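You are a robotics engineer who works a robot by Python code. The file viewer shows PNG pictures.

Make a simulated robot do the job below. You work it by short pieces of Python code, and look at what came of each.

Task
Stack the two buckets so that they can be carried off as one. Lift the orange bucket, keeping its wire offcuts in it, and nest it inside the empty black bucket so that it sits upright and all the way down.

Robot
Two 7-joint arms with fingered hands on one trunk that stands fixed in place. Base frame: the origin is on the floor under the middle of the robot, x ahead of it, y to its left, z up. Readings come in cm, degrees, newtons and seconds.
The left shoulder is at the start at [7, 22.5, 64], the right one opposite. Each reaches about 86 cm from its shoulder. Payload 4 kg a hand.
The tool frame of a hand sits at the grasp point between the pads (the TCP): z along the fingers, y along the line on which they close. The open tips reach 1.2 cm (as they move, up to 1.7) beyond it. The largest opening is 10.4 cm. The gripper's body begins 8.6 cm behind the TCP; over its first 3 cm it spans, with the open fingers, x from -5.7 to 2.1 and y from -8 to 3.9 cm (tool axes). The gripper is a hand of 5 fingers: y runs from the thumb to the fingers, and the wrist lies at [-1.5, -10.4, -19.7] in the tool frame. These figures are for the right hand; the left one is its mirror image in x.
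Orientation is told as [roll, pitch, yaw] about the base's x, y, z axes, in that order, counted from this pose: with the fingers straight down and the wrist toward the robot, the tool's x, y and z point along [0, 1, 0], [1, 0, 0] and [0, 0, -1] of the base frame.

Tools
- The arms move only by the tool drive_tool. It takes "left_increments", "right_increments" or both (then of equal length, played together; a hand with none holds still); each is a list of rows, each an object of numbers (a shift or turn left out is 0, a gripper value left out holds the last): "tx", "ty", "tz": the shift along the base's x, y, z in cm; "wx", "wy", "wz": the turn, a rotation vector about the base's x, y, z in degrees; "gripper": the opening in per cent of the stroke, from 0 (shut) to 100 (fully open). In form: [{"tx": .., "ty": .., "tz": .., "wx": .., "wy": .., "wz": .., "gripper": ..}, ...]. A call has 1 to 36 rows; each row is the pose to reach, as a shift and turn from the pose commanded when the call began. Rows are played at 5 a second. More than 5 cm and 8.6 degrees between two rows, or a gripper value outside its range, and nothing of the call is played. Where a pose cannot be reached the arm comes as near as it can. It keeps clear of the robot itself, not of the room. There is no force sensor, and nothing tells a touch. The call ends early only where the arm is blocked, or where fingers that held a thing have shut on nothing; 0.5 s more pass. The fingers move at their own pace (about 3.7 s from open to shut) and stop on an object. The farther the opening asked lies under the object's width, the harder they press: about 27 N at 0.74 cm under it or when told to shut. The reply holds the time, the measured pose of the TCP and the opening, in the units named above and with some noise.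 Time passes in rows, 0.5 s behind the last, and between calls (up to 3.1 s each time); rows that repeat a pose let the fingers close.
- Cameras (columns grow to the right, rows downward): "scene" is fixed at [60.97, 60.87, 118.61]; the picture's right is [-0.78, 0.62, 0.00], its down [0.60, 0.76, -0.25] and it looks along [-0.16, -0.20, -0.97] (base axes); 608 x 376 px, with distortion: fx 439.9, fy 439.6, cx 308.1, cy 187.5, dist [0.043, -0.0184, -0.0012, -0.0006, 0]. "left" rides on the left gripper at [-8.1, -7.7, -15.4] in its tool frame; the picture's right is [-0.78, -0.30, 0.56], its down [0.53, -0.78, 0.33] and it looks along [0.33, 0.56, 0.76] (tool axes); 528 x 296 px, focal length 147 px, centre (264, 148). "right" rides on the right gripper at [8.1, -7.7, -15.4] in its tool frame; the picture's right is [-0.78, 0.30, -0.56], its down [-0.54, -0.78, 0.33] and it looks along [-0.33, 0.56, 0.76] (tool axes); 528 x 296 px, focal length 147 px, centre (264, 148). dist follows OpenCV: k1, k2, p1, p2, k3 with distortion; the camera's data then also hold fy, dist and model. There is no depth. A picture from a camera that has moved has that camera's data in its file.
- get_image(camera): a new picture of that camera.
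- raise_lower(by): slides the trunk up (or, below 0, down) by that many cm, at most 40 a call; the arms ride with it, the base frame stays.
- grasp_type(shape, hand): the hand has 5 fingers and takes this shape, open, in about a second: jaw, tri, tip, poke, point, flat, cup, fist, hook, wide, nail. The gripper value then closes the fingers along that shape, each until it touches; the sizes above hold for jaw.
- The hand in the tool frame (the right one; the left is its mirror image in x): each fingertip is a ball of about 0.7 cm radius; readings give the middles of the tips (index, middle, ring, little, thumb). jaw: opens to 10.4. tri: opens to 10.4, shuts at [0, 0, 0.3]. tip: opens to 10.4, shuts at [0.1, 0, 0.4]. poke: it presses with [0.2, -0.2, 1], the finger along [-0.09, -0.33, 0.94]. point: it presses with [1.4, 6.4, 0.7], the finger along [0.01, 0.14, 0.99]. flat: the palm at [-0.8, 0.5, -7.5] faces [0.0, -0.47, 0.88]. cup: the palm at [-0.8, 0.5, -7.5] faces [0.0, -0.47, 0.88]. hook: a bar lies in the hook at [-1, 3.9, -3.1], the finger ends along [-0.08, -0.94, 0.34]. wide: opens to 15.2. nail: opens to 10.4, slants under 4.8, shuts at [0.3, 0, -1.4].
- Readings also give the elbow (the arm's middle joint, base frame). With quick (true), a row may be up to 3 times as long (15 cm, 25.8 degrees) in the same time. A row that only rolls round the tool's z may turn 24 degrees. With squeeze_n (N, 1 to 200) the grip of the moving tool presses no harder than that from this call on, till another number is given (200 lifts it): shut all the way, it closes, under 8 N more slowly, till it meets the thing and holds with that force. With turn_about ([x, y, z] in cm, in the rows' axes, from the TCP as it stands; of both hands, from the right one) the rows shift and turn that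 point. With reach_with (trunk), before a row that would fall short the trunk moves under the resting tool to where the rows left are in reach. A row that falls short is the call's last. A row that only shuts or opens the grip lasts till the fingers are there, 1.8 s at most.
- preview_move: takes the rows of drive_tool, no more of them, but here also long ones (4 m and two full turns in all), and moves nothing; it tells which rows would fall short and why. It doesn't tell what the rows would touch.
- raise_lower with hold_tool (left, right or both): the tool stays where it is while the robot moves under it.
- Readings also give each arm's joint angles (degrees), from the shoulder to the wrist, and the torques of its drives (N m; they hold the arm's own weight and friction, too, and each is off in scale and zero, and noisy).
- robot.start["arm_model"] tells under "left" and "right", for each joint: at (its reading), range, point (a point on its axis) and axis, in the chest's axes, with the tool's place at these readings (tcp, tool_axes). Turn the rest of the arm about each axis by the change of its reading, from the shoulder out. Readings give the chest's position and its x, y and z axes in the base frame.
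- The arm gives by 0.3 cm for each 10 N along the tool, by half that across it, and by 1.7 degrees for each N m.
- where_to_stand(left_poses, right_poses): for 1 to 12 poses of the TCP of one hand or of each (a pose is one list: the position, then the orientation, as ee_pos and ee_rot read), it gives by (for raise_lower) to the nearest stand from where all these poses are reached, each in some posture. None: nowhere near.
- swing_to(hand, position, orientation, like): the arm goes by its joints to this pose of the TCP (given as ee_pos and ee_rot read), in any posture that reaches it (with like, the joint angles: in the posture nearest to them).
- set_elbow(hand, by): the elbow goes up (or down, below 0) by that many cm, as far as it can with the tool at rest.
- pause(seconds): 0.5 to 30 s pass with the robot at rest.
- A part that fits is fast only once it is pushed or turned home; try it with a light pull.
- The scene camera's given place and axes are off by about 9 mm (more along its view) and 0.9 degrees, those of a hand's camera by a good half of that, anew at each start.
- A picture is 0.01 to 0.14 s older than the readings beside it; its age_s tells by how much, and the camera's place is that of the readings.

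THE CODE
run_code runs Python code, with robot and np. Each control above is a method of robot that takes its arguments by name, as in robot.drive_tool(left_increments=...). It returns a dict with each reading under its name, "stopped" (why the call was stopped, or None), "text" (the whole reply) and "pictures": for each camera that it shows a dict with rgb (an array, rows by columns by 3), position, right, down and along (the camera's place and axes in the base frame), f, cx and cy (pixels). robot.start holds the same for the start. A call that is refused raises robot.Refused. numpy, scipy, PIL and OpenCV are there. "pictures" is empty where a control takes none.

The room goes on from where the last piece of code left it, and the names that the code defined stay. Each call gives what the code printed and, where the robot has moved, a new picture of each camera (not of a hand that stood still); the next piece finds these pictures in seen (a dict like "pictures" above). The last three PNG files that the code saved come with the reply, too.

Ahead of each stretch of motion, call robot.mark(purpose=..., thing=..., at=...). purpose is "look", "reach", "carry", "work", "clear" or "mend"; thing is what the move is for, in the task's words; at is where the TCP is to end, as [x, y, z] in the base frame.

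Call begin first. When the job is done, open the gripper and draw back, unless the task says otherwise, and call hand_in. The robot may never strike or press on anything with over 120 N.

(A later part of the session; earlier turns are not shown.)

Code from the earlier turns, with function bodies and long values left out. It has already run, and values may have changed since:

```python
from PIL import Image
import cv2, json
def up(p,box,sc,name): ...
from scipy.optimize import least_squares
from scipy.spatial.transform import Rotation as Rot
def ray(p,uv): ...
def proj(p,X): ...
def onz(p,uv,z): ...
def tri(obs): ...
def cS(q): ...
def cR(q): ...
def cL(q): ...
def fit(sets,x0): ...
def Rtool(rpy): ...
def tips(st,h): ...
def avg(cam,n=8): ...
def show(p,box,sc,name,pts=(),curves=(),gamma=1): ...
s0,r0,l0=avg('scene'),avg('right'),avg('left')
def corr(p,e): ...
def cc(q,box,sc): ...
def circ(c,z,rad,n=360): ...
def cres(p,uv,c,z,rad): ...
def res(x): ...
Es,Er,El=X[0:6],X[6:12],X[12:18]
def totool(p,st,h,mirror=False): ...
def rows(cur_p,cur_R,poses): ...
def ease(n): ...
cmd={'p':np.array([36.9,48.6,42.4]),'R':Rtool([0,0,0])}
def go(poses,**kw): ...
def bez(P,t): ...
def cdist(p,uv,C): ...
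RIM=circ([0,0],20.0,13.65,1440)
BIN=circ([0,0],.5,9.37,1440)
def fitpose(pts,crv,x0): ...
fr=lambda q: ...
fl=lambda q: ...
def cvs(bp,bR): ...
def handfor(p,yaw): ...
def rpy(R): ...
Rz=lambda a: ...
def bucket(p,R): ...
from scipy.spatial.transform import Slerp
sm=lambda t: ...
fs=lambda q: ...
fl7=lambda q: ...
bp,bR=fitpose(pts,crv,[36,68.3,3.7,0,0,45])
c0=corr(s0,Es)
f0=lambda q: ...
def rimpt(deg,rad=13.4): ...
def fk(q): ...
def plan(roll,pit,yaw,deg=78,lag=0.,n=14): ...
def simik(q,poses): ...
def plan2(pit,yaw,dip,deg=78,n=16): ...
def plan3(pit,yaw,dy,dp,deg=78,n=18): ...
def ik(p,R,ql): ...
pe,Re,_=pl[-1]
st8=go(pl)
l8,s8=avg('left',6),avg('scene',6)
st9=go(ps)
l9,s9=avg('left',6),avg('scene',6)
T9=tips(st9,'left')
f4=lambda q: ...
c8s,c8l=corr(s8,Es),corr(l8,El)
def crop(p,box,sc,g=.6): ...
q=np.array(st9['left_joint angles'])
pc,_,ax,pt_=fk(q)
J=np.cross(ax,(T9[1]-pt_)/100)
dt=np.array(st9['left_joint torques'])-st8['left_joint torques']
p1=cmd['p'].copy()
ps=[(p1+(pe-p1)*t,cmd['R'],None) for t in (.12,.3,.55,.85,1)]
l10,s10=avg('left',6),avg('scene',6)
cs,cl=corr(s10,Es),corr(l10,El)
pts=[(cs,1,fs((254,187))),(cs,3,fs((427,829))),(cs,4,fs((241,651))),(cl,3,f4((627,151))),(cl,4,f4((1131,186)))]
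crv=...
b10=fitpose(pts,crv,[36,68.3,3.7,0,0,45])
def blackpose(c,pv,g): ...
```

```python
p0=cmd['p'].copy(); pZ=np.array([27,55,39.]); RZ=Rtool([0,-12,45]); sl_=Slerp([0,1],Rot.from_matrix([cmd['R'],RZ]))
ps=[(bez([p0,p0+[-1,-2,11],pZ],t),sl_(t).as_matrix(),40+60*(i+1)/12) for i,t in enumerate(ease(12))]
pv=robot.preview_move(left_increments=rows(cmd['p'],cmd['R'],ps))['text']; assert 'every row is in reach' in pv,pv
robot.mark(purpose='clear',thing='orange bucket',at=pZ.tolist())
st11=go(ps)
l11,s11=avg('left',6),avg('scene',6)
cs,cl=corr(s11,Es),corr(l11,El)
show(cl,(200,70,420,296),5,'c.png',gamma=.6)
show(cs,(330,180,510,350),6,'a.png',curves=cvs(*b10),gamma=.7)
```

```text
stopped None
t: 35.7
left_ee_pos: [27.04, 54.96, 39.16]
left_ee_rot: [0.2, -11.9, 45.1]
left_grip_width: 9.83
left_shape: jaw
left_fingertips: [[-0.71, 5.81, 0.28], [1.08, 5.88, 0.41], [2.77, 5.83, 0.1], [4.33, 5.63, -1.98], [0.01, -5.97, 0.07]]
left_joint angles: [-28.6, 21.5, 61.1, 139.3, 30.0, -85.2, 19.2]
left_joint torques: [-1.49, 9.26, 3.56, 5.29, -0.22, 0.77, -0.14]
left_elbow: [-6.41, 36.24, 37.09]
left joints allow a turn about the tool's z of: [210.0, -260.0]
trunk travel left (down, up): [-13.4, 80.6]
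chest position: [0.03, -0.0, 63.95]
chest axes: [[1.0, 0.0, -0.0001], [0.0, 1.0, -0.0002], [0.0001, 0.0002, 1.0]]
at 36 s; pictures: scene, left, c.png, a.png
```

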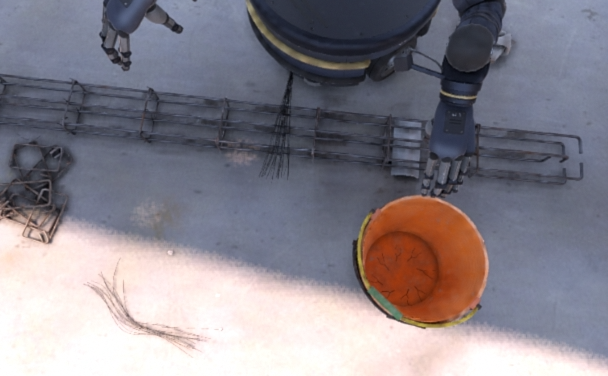

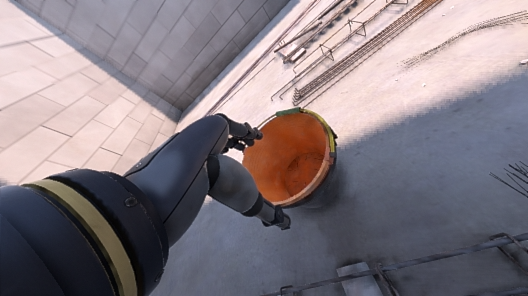

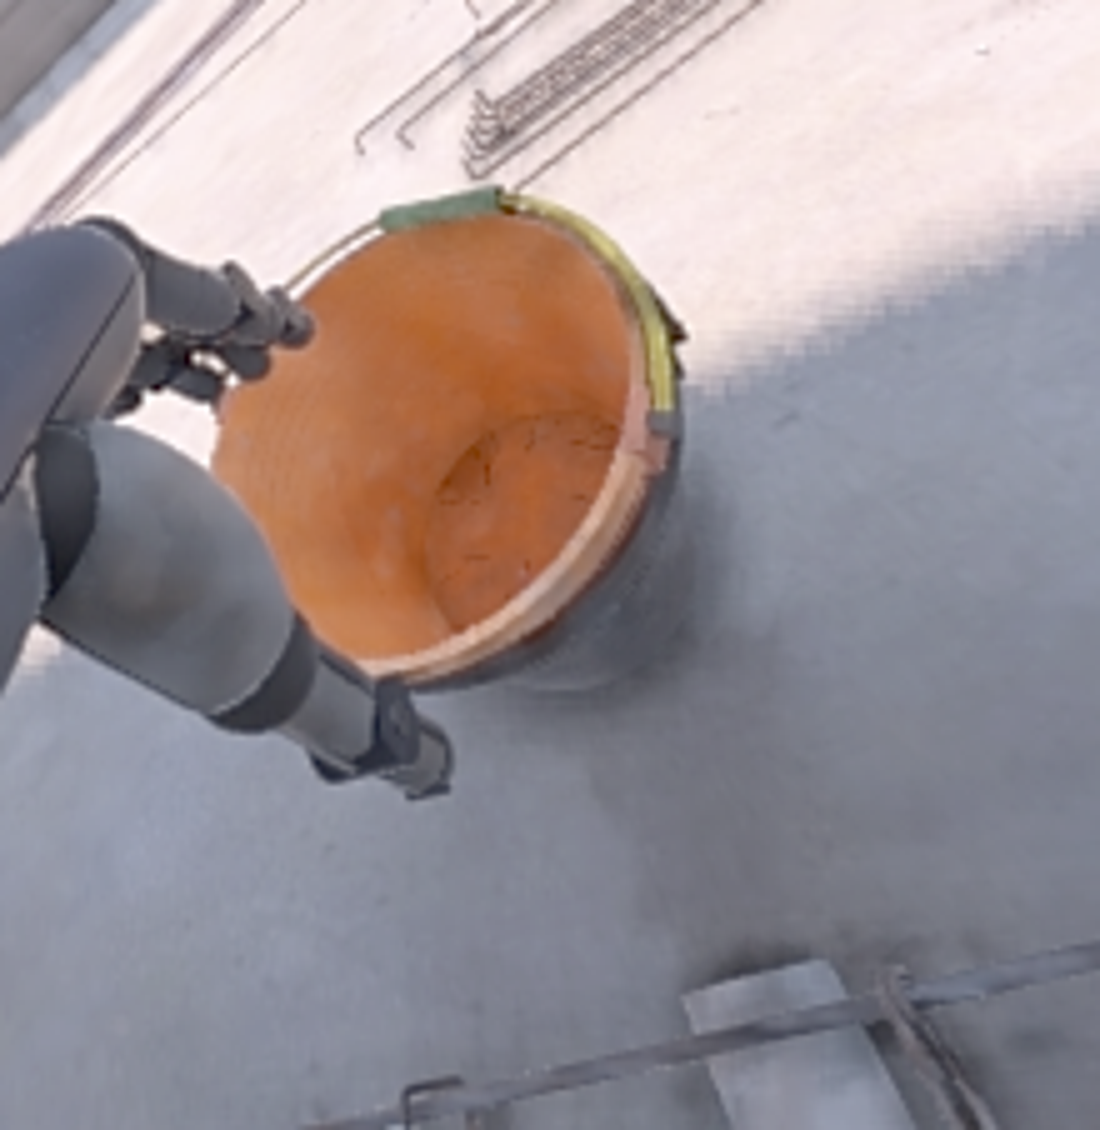

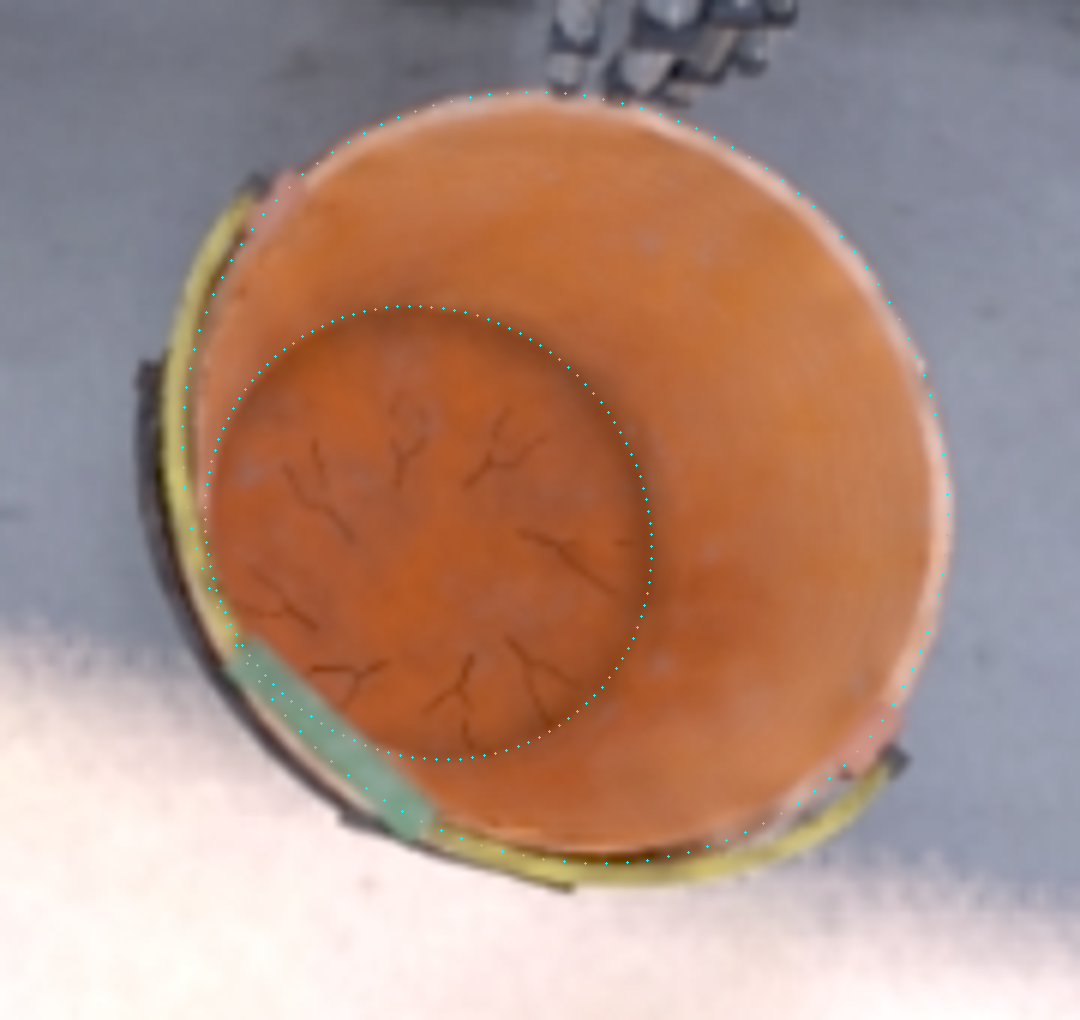

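Request:
hand_in()

```text
Handed in.
```

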